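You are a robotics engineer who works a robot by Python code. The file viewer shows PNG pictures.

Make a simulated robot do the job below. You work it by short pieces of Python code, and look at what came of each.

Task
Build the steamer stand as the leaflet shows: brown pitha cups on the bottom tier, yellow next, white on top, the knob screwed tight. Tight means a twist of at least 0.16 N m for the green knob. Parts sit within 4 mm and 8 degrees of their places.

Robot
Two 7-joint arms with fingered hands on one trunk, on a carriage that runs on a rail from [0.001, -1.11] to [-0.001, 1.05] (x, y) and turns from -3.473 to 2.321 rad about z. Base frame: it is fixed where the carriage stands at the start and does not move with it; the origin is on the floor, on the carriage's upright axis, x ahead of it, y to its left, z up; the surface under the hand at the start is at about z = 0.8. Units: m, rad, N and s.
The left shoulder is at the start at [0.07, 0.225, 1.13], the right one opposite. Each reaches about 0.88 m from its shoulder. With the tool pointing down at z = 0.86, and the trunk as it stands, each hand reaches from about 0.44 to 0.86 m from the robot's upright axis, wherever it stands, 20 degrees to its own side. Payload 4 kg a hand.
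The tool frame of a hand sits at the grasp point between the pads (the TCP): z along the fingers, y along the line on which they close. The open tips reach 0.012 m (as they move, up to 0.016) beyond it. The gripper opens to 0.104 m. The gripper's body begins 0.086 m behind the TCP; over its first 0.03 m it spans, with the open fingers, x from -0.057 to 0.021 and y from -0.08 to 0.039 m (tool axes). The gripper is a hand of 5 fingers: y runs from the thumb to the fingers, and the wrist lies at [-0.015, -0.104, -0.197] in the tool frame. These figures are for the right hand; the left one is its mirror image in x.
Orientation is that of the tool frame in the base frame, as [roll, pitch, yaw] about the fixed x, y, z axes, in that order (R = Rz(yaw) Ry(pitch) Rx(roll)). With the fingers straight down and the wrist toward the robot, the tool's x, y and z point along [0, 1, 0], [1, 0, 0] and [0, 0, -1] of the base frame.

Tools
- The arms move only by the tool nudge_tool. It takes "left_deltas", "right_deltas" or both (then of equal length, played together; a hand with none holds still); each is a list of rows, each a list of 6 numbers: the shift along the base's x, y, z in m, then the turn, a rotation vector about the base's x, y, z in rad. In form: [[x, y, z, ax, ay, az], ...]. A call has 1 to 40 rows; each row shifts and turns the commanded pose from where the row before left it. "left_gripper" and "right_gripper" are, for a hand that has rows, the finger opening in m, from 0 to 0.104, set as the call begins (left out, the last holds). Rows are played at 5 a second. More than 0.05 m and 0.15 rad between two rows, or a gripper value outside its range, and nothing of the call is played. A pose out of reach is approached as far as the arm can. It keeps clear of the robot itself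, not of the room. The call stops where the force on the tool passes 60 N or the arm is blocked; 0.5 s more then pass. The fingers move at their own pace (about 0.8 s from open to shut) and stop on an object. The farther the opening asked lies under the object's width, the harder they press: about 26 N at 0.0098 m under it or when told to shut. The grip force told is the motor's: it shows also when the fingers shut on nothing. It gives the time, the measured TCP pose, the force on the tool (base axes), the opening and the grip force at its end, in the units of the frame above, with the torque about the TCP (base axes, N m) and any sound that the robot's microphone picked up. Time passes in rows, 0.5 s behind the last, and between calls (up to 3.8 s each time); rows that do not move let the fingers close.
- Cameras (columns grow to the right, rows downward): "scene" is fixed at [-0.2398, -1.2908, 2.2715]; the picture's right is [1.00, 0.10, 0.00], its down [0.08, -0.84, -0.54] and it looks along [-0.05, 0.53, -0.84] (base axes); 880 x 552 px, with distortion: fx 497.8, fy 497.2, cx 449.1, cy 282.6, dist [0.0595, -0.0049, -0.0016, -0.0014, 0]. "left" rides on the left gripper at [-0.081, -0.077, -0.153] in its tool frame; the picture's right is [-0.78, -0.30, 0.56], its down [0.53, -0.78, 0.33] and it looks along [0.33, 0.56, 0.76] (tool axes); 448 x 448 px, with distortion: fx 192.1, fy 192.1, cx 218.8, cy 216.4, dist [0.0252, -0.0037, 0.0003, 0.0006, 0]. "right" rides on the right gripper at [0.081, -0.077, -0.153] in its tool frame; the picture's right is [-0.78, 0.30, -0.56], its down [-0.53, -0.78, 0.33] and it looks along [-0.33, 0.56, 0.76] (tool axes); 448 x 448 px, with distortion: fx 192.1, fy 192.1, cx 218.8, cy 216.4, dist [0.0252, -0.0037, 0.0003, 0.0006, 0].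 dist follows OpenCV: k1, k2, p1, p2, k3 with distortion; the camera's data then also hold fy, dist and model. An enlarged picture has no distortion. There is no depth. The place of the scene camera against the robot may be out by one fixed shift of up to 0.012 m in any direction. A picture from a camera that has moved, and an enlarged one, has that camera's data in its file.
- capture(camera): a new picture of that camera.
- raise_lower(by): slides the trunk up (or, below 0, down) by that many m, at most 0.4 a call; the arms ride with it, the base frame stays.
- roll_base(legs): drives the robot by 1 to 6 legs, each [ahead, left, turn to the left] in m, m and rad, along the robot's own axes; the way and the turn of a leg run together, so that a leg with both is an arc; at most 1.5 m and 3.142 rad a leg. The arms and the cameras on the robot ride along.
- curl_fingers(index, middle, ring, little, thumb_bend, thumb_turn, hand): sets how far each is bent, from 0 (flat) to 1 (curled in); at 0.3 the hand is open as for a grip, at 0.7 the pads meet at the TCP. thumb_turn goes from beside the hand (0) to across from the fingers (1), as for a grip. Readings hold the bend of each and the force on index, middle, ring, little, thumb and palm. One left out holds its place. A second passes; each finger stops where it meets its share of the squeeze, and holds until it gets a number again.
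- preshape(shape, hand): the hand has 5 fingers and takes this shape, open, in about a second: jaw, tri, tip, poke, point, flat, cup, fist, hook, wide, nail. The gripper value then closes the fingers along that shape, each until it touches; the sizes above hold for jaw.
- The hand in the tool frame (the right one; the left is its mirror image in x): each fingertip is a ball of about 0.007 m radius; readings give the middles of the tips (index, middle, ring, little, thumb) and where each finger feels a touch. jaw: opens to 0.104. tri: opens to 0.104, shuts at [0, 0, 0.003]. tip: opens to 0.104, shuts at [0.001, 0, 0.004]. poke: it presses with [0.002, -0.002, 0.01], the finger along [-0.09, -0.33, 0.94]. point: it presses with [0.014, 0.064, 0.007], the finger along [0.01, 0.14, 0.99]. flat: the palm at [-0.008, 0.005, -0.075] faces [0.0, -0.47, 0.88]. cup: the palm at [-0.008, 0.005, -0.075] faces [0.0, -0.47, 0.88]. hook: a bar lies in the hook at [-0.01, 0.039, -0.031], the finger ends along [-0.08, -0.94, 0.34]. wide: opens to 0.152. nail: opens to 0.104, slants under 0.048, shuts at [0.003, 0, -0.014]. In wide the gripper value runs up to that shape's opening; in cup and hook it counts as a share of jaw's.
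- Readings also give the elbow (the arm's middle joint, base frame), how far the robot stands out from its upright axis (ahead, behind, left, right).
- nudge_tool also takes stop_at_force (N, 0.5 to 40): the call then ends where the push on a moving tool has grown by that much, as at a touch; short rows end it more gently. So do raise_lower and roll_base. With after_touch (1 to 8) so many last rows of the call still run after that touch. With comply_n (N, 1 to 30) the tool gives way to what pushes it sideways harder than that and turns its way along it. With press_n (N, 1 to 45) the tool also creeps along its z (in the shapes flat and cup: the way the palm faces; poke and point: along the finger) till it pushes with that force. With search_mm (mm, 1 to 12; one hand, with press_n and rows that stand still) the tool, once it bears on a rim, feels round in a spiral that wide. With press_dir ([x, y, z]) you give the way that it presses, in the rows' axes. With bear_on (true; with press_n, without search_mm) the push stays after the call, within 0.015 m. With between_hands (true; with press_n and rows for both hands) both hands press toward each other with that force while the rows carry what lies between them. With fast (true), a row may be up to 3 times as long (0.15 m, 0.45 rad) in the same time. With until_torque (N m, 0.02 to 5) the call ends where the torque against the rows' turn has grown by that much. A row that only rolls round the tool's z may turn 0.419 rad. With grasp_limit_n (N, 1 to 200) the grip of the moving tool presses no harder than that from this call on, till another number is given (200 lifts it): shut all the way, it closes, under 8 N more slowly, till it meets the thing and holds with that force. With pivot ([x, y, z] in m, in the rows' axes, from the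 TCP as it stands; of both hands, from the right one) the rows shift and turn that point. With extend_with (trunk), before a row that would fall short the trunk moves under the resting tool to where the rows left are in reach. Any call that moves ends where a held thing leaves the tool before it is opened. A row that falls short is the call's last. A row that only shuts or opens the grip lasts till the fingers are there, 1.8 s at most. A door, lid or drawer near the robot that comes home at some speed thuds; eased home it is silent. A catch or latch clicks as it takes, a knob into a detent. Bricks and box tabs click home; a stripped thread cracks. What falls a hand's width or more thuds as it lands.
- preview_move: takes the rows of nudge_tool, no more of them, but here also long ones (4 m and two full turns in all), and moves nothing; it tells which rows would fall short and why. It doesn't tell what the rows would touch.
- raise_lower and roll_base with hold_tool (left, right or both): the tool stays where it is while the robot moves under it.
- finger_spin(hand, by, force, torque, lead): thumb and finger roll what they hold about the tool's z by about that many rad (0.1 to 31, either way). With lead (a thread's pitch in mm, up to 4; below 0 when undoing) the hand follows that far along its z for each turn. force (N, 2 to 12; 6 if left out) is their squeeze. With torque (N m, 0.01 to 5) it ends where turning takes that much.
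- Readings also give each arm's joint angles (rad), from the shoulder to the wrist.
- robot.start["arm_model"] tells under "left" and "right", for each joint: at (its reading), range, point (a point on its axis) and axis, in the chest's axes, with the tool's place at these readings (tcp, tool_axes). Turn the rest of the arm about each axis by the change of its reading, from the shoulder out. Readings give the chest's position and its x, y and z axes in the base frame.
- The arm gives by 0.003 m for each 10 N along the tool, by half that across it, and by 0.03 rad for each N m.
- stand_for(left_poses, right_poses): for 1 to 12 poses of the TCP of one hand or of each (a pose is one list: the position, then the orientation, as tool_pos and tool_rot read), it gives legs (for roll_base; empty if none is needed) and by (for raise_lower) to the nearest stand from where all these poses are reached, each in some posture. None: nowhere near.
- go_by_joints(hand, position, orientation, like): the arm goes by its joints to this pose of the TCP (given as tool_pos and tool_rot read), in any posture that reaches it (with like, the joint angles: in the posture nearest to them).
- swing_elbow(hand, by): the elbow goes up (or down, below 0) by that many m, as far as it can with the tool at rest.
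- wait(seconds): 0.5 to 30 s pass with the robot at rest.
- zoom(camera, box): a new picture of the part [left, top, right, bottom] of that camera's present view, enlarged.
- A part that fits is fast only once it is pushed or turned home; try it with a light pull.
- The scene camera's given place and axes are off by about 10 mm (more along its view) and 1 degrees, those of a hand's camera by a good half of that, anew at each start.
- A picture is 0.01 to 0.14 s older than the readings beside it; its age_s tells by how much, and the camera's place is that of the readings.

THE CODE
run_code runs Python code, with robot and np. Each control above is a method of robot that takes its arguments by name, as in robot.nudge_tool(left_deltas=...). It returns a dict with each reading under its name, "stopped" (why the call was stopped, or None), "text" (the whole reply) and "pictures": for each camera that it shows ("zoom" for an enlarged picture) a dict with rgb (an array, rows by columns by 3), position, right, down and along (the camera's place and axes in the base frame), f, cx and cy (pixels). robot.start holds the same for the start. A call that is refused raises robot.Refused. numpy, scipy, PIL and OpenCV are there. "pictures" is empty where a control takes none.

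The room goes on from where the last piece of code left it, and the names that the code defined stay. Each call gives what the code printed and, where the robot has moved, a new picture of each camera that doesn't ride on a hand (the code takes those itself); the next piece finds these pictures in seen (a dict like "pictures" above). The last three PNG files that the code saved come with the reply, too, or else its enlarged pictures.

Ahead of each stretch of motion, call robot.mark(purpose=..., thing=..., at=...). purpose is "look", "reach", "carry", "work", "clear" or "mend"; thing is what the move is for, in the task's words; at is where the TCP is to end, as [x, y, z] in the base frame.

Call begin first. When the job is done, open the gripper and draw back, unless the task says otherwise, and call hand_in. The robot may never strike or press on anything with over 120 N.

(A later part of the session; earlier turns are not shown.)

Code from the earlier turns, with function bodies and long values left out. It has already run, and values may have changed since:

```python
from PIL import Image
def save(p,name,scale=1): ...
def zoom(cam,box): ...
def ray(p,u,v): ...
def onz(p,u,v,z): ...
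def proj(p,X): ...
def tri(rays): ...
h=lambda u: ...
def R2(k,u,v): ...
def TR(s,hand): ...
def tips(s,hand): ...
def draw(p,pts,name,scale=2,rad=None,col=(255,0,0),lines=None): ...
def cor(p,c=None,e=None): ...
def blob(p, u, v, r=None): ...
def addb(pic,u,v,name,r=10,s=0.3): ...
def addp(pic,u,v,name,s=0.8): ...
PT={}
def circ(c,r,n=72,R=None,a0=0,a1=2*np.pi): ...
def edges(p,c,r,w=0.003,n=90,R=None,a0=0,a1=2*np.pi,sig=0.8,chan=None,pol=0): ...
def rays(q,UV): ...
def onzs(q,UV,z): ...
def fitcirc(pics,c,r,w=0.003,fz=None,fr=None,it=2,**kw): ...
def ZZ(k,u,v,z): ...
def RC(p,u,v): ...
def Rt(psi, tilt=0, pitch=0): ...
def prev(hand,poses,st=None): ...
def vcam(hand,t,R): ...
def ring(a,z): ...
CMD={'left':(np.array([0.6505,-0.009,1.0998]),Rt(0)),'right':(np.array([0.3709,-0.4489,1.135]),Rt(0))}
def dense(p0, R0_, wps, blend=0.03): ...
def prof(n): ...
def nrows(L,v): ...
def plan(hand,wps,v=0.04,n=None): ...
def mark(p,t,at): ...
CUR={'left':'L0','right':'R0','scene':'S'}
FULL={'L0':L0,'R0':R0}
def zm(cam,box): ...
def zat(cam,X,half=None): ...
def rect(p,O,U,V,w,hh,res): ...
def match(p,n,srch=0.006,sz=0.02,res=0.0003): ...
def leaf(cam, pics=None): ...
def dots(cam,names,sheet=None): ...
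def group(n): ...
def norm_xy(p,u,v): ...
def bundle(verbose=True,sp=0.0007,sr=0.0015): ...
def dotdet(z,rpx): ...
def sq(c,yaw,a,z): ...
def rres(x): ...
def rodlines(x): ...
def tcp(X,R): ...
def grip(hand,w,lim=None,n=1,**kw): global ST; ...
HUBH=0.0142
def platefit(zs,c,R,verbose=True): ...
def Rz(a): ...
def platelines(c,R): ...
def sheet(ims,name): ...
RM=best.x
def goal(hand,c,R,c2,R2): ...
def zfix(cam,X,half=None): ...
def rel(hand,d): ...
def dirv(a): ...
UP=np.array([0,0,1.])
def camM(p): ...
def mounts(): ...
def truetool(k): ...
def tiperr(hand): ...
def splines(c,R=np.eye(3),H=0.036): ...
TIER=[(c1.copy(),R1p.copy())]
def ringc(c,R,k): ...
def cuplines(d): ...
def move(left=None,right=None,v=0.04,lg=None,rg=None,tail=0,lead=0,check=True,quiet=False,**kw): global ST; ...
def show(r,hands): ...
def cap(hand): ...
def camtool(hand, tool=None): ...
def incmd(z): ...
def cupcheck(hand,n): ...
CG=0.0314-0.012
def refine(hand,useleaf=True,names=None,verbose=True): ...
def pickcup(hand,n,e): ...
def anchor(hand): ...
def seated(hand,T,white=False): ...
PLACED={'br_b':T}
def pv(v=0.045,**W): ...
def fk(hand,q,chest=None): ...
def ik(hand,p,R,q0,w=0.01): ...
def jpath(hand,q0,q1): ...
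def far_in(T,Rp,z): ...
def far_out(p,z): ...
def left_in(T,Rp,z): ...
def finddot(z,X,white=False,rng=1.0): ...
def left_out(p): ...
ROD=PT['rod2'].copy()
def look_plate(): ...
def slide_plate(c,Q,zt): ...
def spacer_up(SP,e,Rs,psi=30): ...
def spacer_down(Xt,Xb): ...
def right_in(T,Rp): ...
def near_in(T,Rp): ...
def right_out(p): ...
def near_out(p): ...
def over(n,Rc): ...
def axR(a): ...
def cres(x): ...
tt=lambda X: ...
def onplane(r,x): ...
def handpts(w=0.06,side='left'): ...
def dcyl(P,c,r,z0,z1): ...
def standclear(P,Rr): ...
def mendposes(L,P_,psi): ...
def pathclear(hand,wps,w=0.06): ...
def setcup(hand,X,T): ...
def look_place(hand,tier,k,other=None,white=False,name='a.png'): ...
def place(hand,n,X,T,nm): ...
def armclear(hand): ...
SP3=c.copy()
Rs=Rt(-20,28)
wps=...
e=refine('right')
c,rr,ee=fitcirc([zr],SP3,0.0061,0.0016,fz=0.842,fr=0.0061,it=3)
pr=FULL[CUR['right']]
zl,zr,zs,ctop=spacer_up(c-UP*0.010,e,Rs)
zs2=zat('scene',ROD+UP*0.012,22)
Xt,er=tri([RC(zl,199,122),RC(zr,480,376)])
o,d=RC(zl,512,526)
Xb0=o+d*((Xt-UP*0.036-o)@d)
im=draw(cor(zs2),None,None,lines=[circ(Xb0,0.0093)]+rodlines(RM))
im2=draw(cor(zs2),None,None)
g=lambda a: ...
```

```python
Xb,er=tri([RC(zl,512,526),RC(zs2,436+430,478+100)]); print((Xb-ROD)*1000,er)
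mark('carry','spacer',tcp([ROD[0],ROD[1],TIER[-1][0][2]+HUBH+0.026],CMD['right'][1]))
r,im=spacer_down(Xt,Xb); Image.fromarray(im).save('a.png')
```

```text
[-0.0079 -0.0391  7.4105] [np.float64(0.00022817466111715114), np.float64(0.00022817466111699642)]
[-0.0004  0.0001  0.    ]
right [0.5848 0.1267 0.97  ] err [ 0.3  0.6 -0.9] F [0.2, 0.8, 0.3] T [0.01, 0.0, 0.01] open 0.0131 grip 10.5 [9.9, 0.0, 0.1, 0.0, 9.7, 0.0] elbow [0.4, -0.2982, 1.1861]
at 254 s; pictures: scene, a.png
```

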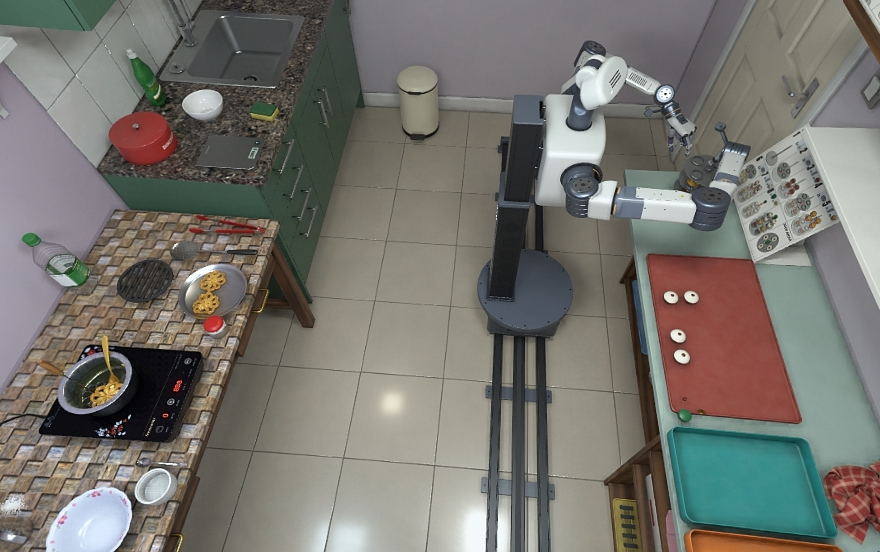

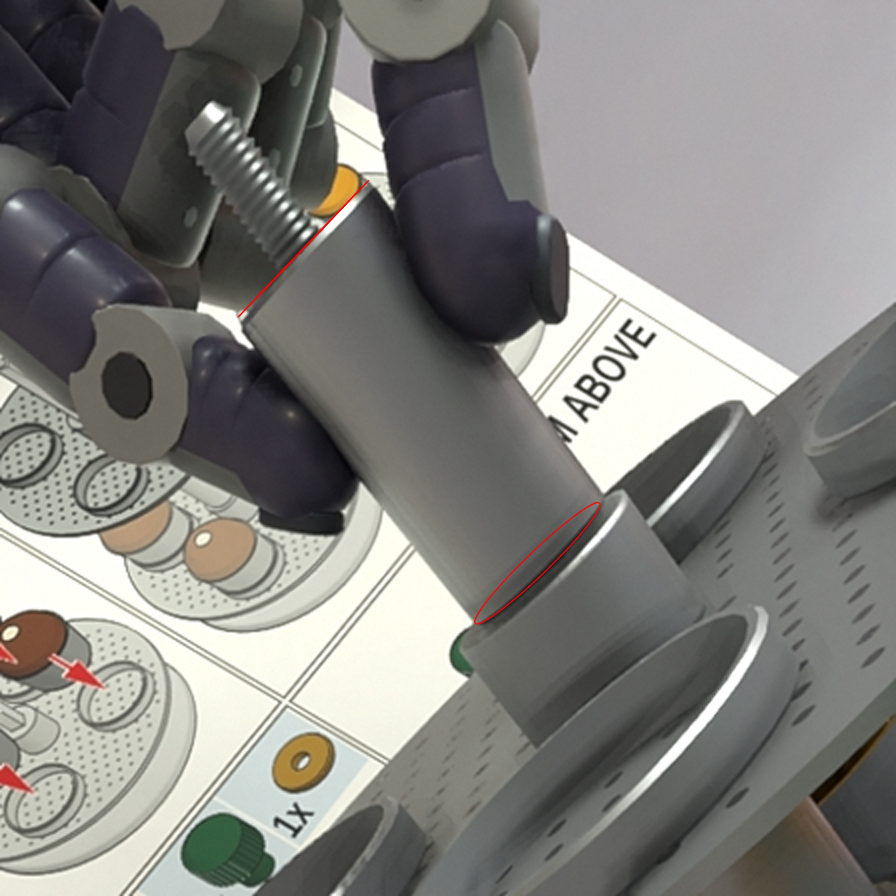

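```python
def standclear(P,Rr):
    c=TIER[0][0]; d=[dcyl(P,c,0.0735,0.8,0.807),dcyl(P,c,0.0095,0.8,0.978),dcyl(P,c,0.012,0.8,0.942),dcyl(P,c,0.0035,0.8,0.992)]
    d+=[dcyl(P,t[0],0.082,t[0][2]-0.002,t[0][2]) for t in TIER]+[dcyl(P,T_,0.024,T_[2],T_[2]+0.028) for T_ in PLACED.values()]
    return (np.min(d,0)-Rr)
p=CMD['right'][0].copy(); Rc=Rt(-35)
w1=[(p+UP*0.02+dirv(-60)*0.015,None,0.015),(p+UP*0.04+dirv(-85)*0.11,Rt(20,24),0.06),([0.43,-0.42,0.94],Rt(-22,5),0.1)]+over('w_d',Rc)
print(pv(right=w1)); pathclear('right',w1,0.031);  pathclear('right',w1,0.059)
C0=dict(CMD)
for k,Rp,fin,fout in [(2,Rt(-42),near_in,near_out),(3,Rt(34),right_in,right_out)]:
    T=ringc(*TIER[2],k); print(k,T)
    w=[(p+UP*0.04+dirv(-85)*0.11,Rt(20,24),0.06),([0.44,-0.25,1.0],Rt(-10),0.1)]+fin(T,Rp)+[(tcp(T+UP*0.012,Rp),Rp)]
    print(pv(right=w))
    CMD['right']=(np.array([0.44,-0.25,0.97]),Rt(-10)); pathclear('right',w[2:],0.04); CMD['right']=w[-1][:2]; pathclear('right',fout(w[-1][0]),0.058); CMD.update(C0)
```

```text
(20, ['every row is in reach'])
right path: stand 5.0 mm at 0, lowest 0.8542
right path: stand 14.0 mm at 0, lowest 0.8542
2 [0.5399 0.0993 0.9275]
(21, ['every row is in reach'])
right path: stand 4.0 mm at 79, lowest 0.9315
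right path: stand 4.0 mm at 0, lowest 0.9315
3 [0.6117 0.0849 0.9275]
(22, ['every row is in reach'])
right path: stand 4.0 mm at 79, lowest 0.9315
right path: stand 4.0 mm at 0, lowest 0.9315
at 254 s; pictures: scene
```

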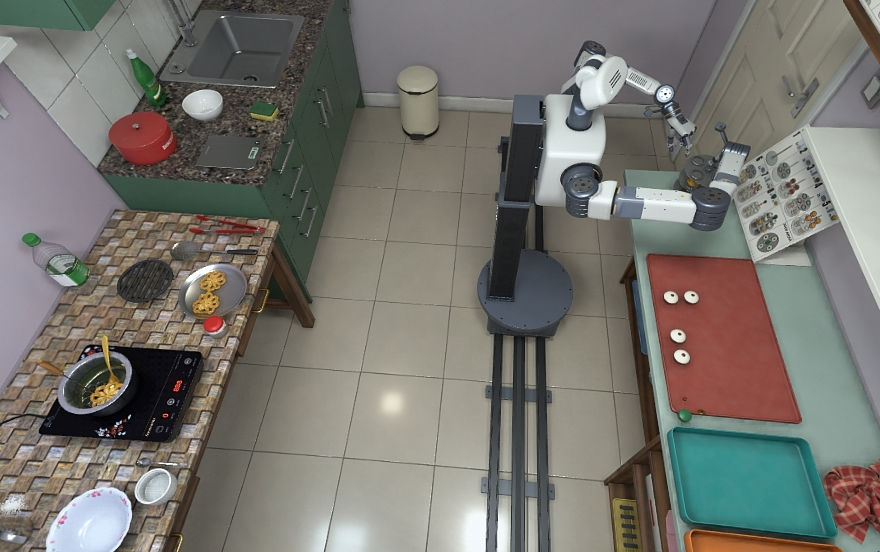

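```python
mark('clear','spacer',w1[1][0]); grip('right',0.031)
mark('reach','white cup',tcp(PT['w_d']-UP*CG,Rc))
r=move(right=w1,v=0.045,rg=0.059)
cap('right'); e=refine('right')
z=zat('right',PT['w_d'],60)
sheet([draw(cor(z),None,None,lines=cuplines(PT['w_d'])),draw(cor(FULL[CUR['right']]),None,None)],'a.png')
```

```text
right [0.5847 0.1266 0.9701] err [ 0.2  0.5 -0.8] F [-0.3, -0.5, 0.1] T [0.02, 0.02, -0.01] open 0.0307 grip 0.1 [0.0, 0.1, 0.0, 0.0, 0.0, 0.0] elbow [0.3959, -0.2987, 1.1857]
[-0.0002, 0.0234, 0.0038] [-0.0007, -0.0229, 0.0032]
right [ 0.4193 -0.5854  0.8626] err [-0.   0.1 -3.1] F [0.2, 0.0, 0.2] T [-0.01, 0.0, 0.01] open 0.0575 grip 0.0 [0.1, 0.1, 0.1, 0.0, 0.0, 0.1] elbow [0.0089, -0.5544, 1.0853]
R37 2 ['w_c', 'w_d'] true-cmd [ 0.8  0.  -2.1] [0.001 0.001 0.002]
at 260 s; pictures: scene, a.png
```

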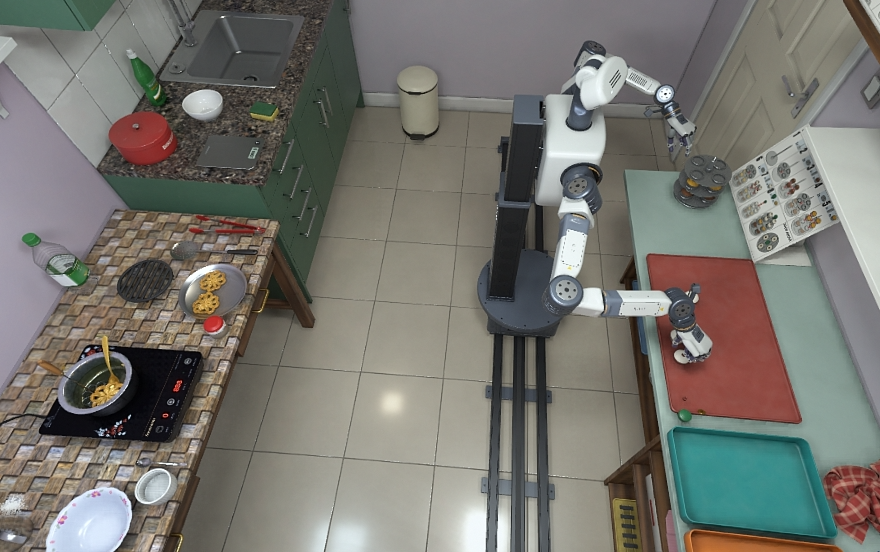

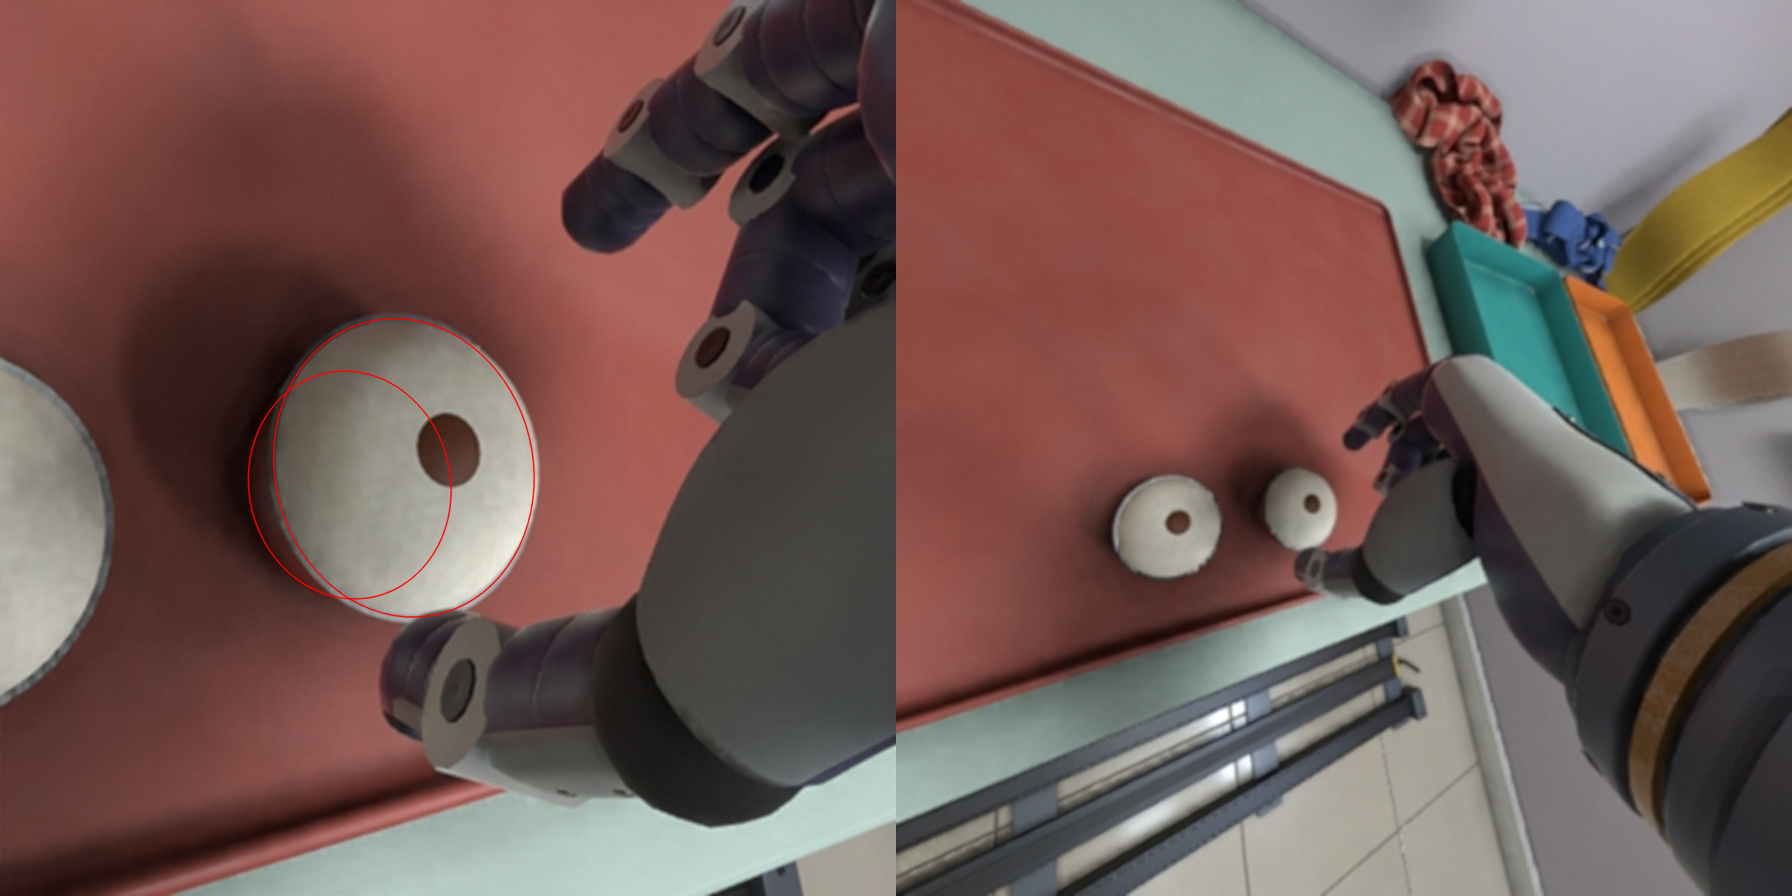

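```python
pickcup('right','w_d',e)
T=ringc(*TIER[2],2); Rp=Rt(-42); p=CMD['right'][0]
mark('carry','white cup',tcp(T+UP*0.012,Rp))
r=move(right=[(p+UP*0.07,None,0.04),([0.44,-0.25,0.98],Rt(-30),0.12)]+near_in(T,Rp),v=0.045)
X,T,ok=look_place('right',2,2,'left',True)
```

```text
right [ 0.4178 -0.5862  0.8216] err [-0.7 -0.6 -1.8] F [0.0, 0.0, -0.3] T [0.0, -0.01, -0.01] open 0.0575 grip 0.0 [0.1, 0.0, 0.0, 0.0, 0.0, 0.0] elbow [0.0149, -0.5598, 1.0986]
right [ 0.4178 -0.5863  0.8215] err [-0.7 -0.7 -1.9] F [-0.3, 0.4, 0.0] T [0.0, 0.01, 0.04] open 0.0379 grip 8.2 [7.6, 0.0, 0.0, 0.0, 7.6, 0.0] elbow [0.0129, -0.5602, 1.0966]
[-0.0006, 0.0261, 0.0045] [-0.001, -0.0268, 0.0026]
right [0.54   0.0997 0.9548] err [-0.2  0.7 -2.2] F [0.8, 0.6, -0.4] T [0.04, 0.06, -0.01] open 0.0372 grip 7.7 [7.4, 0.1, 0.0, 0.1, 7.2, 0.1] elbow [0.3951, -0.1577, 1.1897]
R38 29 [] true-cmd [ 0.6  1.4 -2.5] [0.001 0.004 0.006]
plate [0.5829 0.1281 0.9278] normal [-0.0007 -0.0001  1.    ] yaw 32.95 n [199] med px 0.04
dot-pin [ 1.3 -0.4  0. ] area 0.82 dot-ring [ 2.4  0.4 42.6] ok True
at 268 s; pictures: scene, a.png
```

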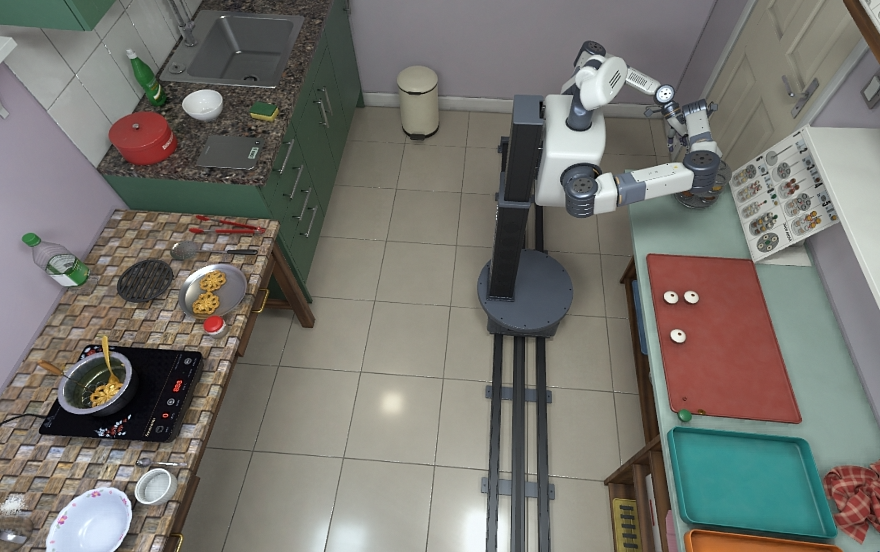

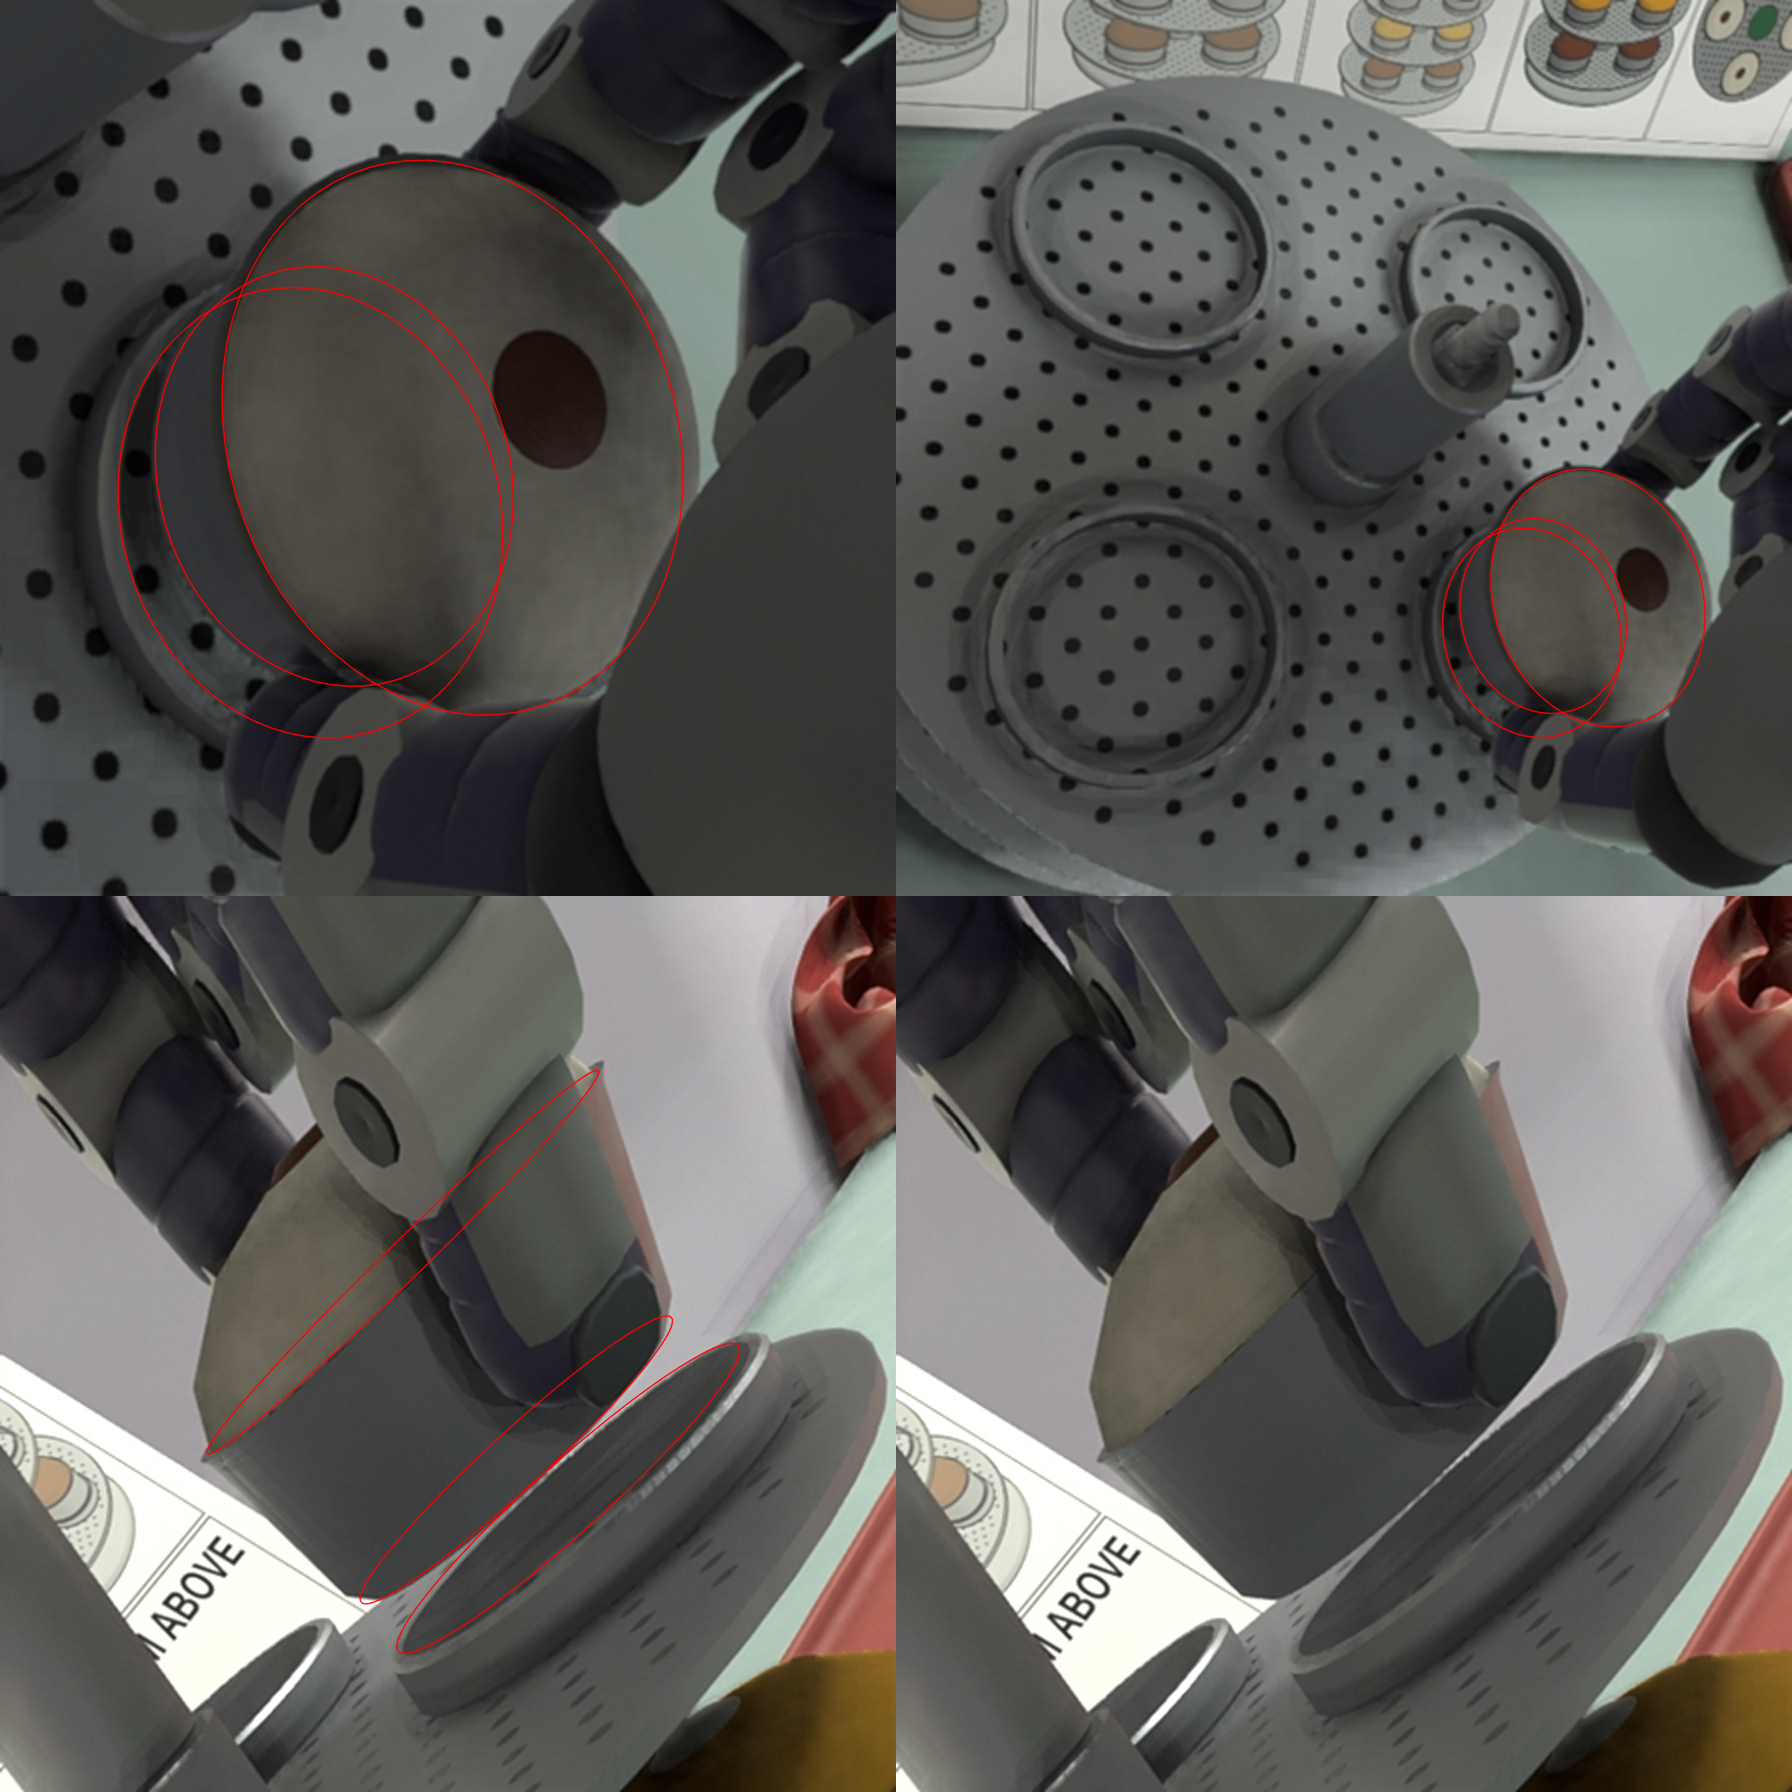

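```python
assert ok
TIER[2]=(np.array([0.5829,0.1281,0.9277]),Rz(33.0))
p=place('right','w_d',X,T,'white cup')
Rc=Rt(-15)
mark('reach','white cup',tcp(PT['w_c']-UP*CG,Rc))
w=near_out(p)+[([0.43,-0.33,0.94],Rt(-22),0.1)]+over('w_c',Rc)
pathclear('right',w,0.058)
r=move(right=w,v=0.045)
cap('right'); e=refine('right')
z=zat('right',PT['w_c'],60); cap('left'); refine('left'); zl=zat('left',T+UP*0.02,60)
sheet([draw(cor(z),None,None,lines=cuplines(PT['w_c'])),draw(cor(zl),None,None,lines=cuplines(T+UP*0.0314))],'a.png')
```

```text
right [0.5388 0.0983 0.9429] err [ 0.4 -1.7 -0.1] F [0.6, 0.2, 0.3] T [0.03, 0.0, 0.01] open 0.0372 grip 7.9 [7.3, 0.1, 0.0, 0.0, 7.2, 0.0] elbow [0.4, -0.153, 1.1816]
right [0.5388 0.0985 0.9425] err [ 0.4 -1.5 -0.5] F [0.2, -0.3, -0.5] T [-0.01, 0.0, 0.03] open 0.0597 grip 0.2 [0.0, 0.0, 0.0, 0.0, 0.0, 0.0] elbow [0.4002, -0.1579, 1.1834]
[0.0002, 0.0363, 0.0039] [-0.0001, -0.0366, 0.003]
right path: stand 3.3 mm at 2, lowest 0.8542
right [ 0.4184 -0.5148  0.8662] err [-0.8 -1.5  0.5] F [-0.3, -0.3, 0.2] T [0.0, 0.0, 0.01] open 0.0597 grip 0.1 [0.0, 0.0, 0.0, 0.0, 0.0, 0.0] elbow [-0.001, -0.5568, 1.0959]
R39 3 ['w_a', 'w_b', 'w_c'] true-cmd [-0.5 -0.8 -0.4] [0.001 0.003 0.005]
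L33 9 [] true-cmd [-2.7  0.2  0.9] [0.    0.002 0.002]
at 275 s; pictures: scene, b.png, a.png
```

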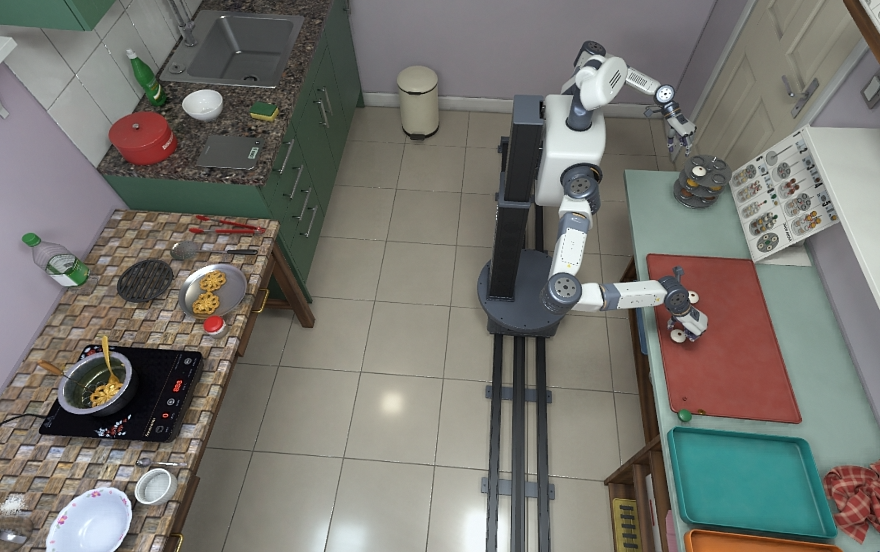

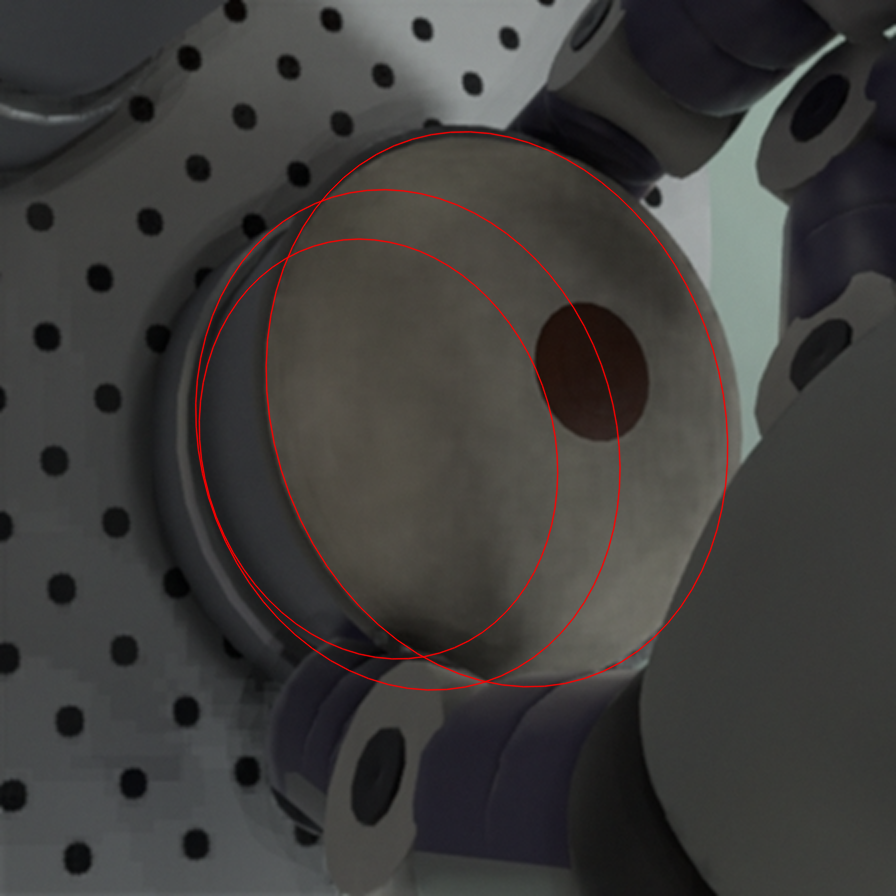

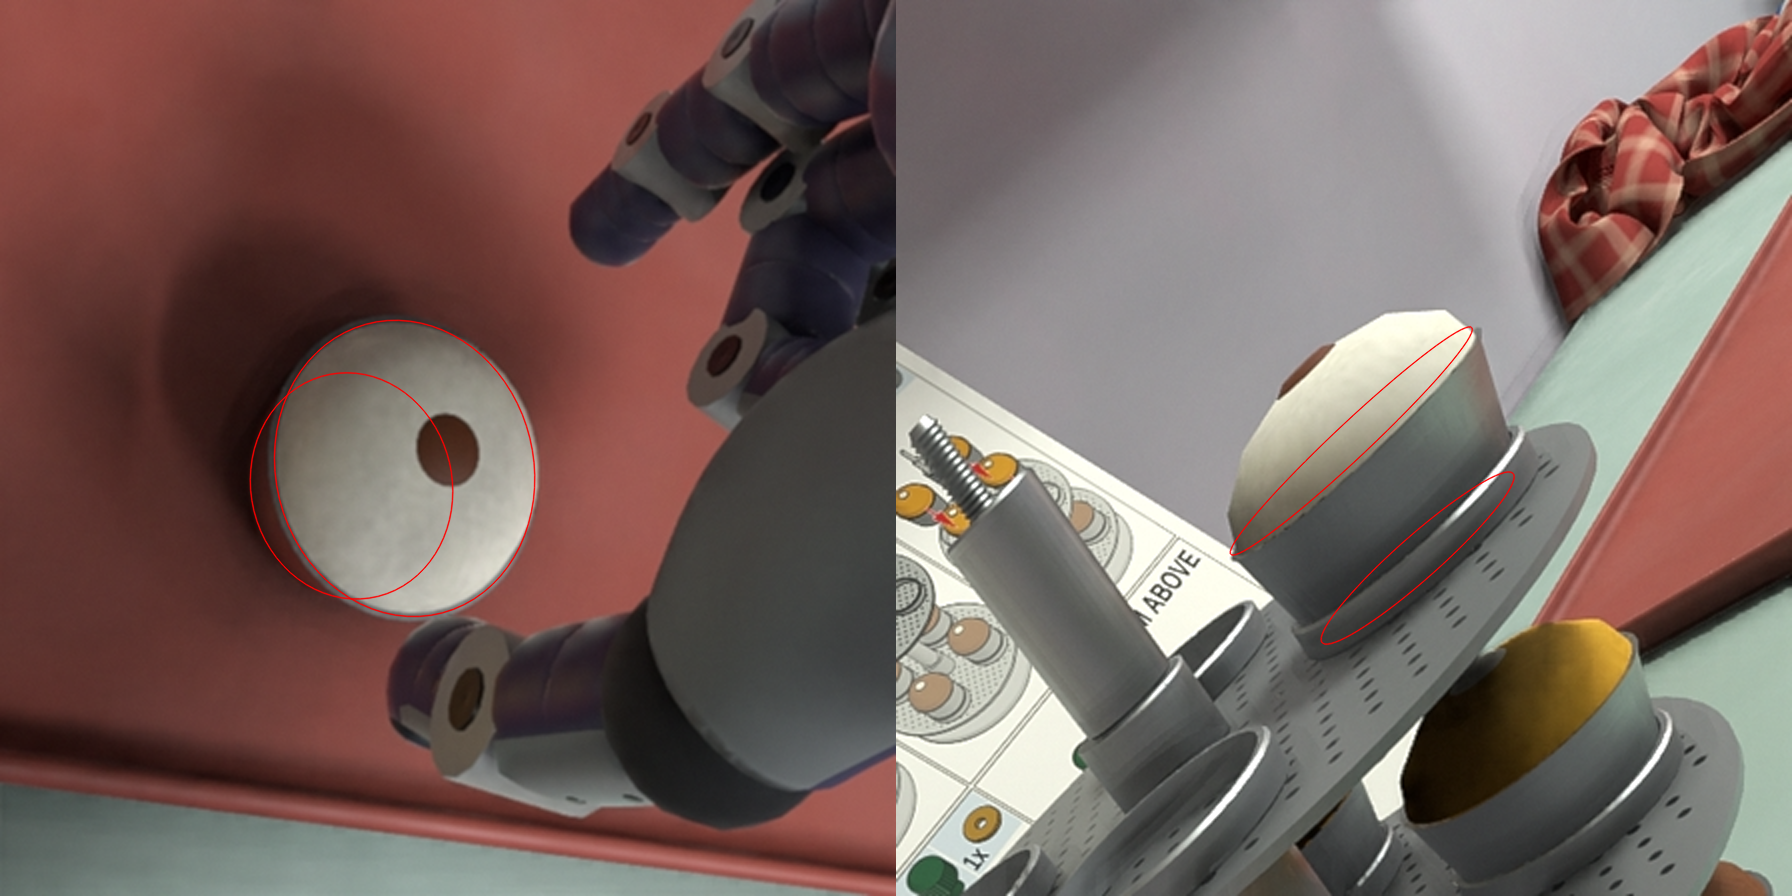

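```python
pickcup('right','w_c',e)
T=ringc(*TIER[2],3); Rp=Rt(34); p=CMD['right'][0]
mark('carry','white cup',tcp(T+UP*0.012,Rp))
w=[(p+UP*0.07,None,0.04),([0.50,-0.2,0.975],Rt(15),0.12)]+right_in(T,Rp)
pathclear('right',w,0.04)
r=move(right=w,v=0.045)
X,T,ok=look_place('right',2,3,'left',True)
```

```text
right [ 0.4194 -0.5145  0.822 ] err [-0.4 -2.   0.3] F [0.6, -0.6, -0.7] T [-0.01, 0.02, 0.01] open 0.0597 grip 0.1 [0.0, 0.1, 0.0, 0.0, 0.0, 0.0] elbow [0.0117, -0.5594, 1.1014]
right [ 0.4194 -0.5143  0.822 ] err [-0.4 -1.8  0.3] F [0.1, 0.1, 0.4] T [-0.01, -0.03, 0.0] open 0.0405 grip 7.5 [6.4, 0.1, 0.1, 0.0, 6.4, 0.0] elbow [0.0117, -0.5594, 1.1014]
[0.0002, 0.0239, 0.0038] [0.0001, -0.0287, 0.0026]
right path: stand 18.0 mm at 79, lowest 0.8102
right [0.6112 0.0826 0.9579] err [-0.2 -2.3  0.7] F [0.7, -0.8, -1.3] T [-0.03, -0.01, -0.01] open 0.0397 grip 8.2 [7.0, 0.0, 0.0, 0.0, 6.7, 0.0] elbow [0.4015, -0.2757, 1.1951]
R40 9 [] true-cmd [-0.4 -1.   0.7] [0.004 0.004 0.   ]
plate [0.5831 0.1278 0.9277] normal [-0.0026 -0.0026  1.    ] yaw 33.05 n [178] med px 0.04
dot-pin [ 0.7 -0.6  0. ] area 0.82 dot-ring [ 0.  -1.3 46.1] ok True
at 282 s; pictures: scene, a.png
```

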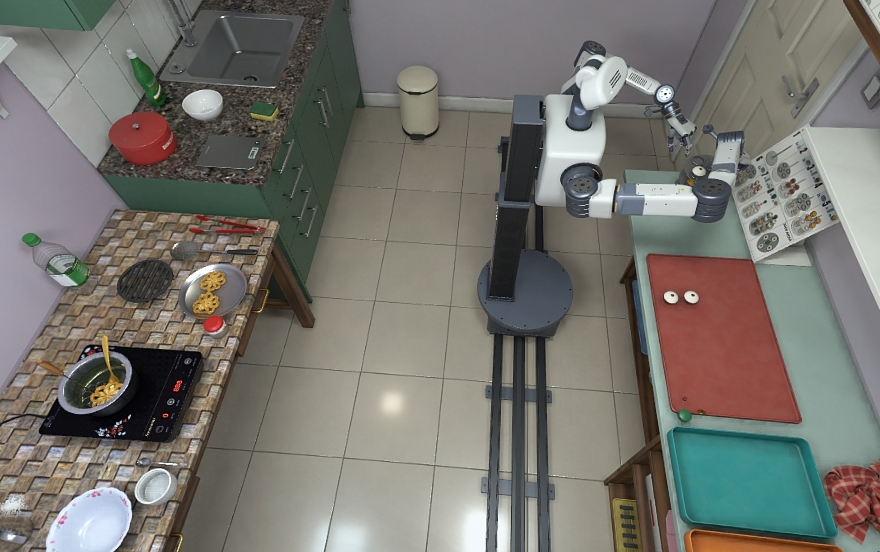

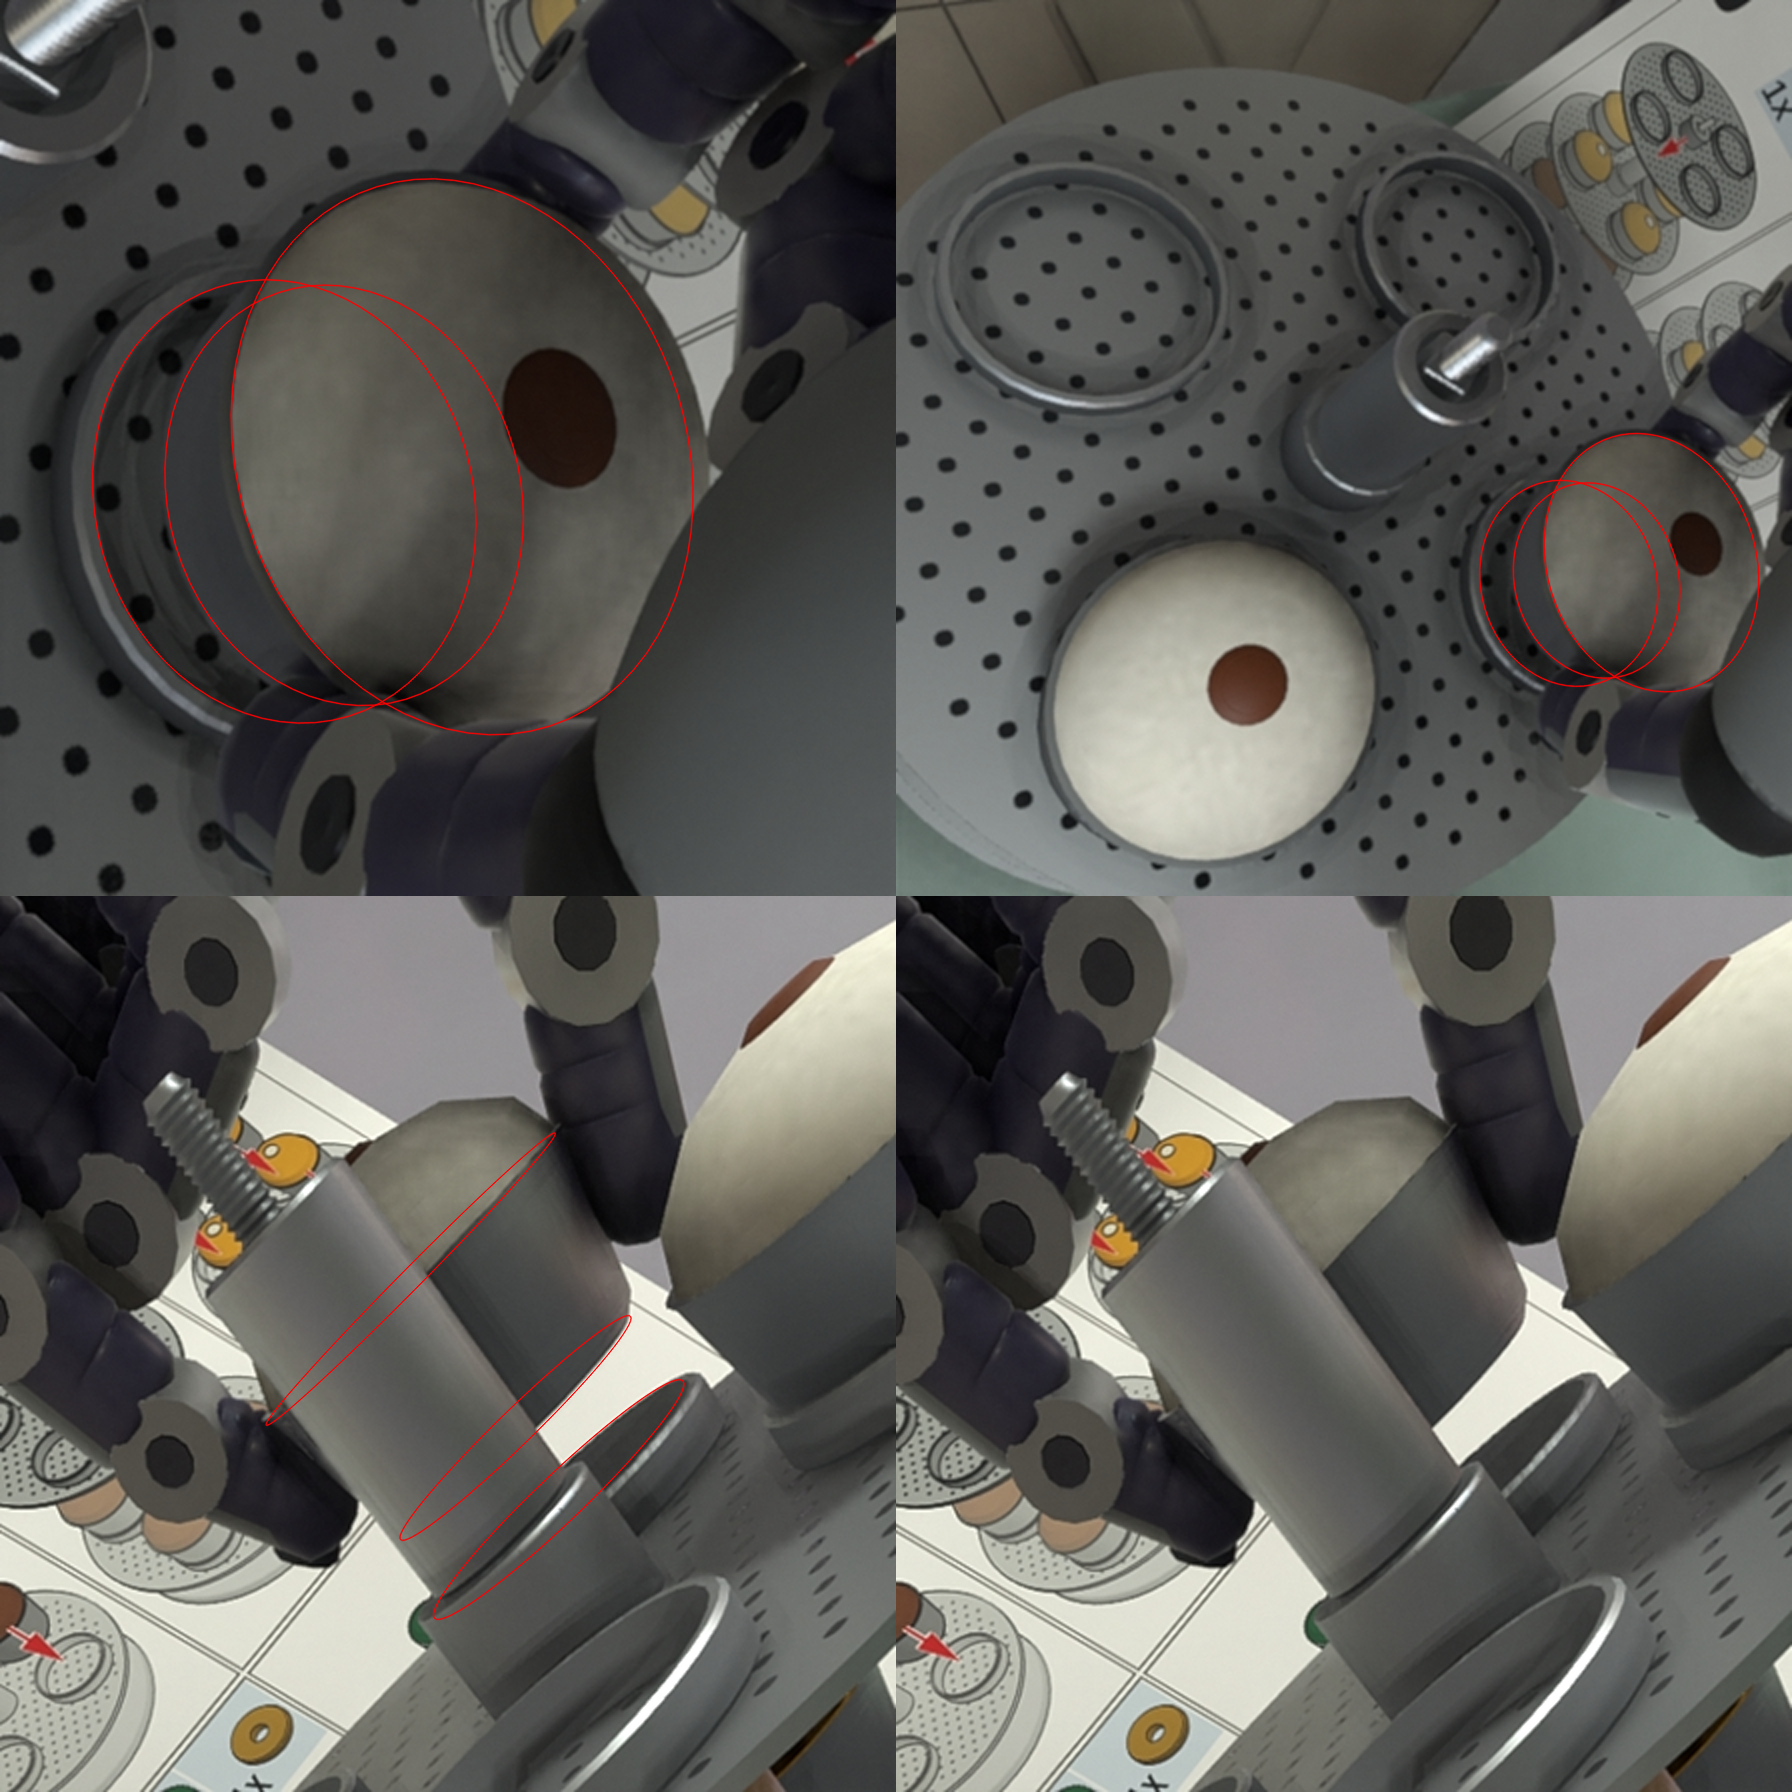

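```python
assert ok
p=place('right','w_c',X,T,'white cup'); pR=p.copy()
zw=zat('scene',np.array([0.43,-0.755,0.815]),25)
draw(cor(zw),None,'a.png')
print(zw['rgb'].shape, zw['f'])
```

```text
right [0.6101 0.0851 0.9445] err [-0.9 -0.1  1.6] F [0.0, -0.8, -1.3] T [-0.01, 0.04, 0.0] open 0.0397 grip 8.3 [7.0, 0.1, 0.0, 0.0, 6.8, 0.1] elbow [0.4004, -0.2756, 1.1931]
right [0.6101 0.0852 0.9447] err [-0.9 -0.   1.8] F [0.3, 0.3, -0.2] T [0.03, -0.01, 0.01] open 0.0567 grip 0.0 [0.1, 0.0, 0.0, 0.0, 0.0, 0.0] elbow [0.4004, -0.2756, 1.1931]
[0.0003, 0.0361, 0.0041] [0.0005, -0.0366, 0.0029]
(548, 880, 3) 7873.5
at 286 s; pictures: scene, b.png, a.png
```

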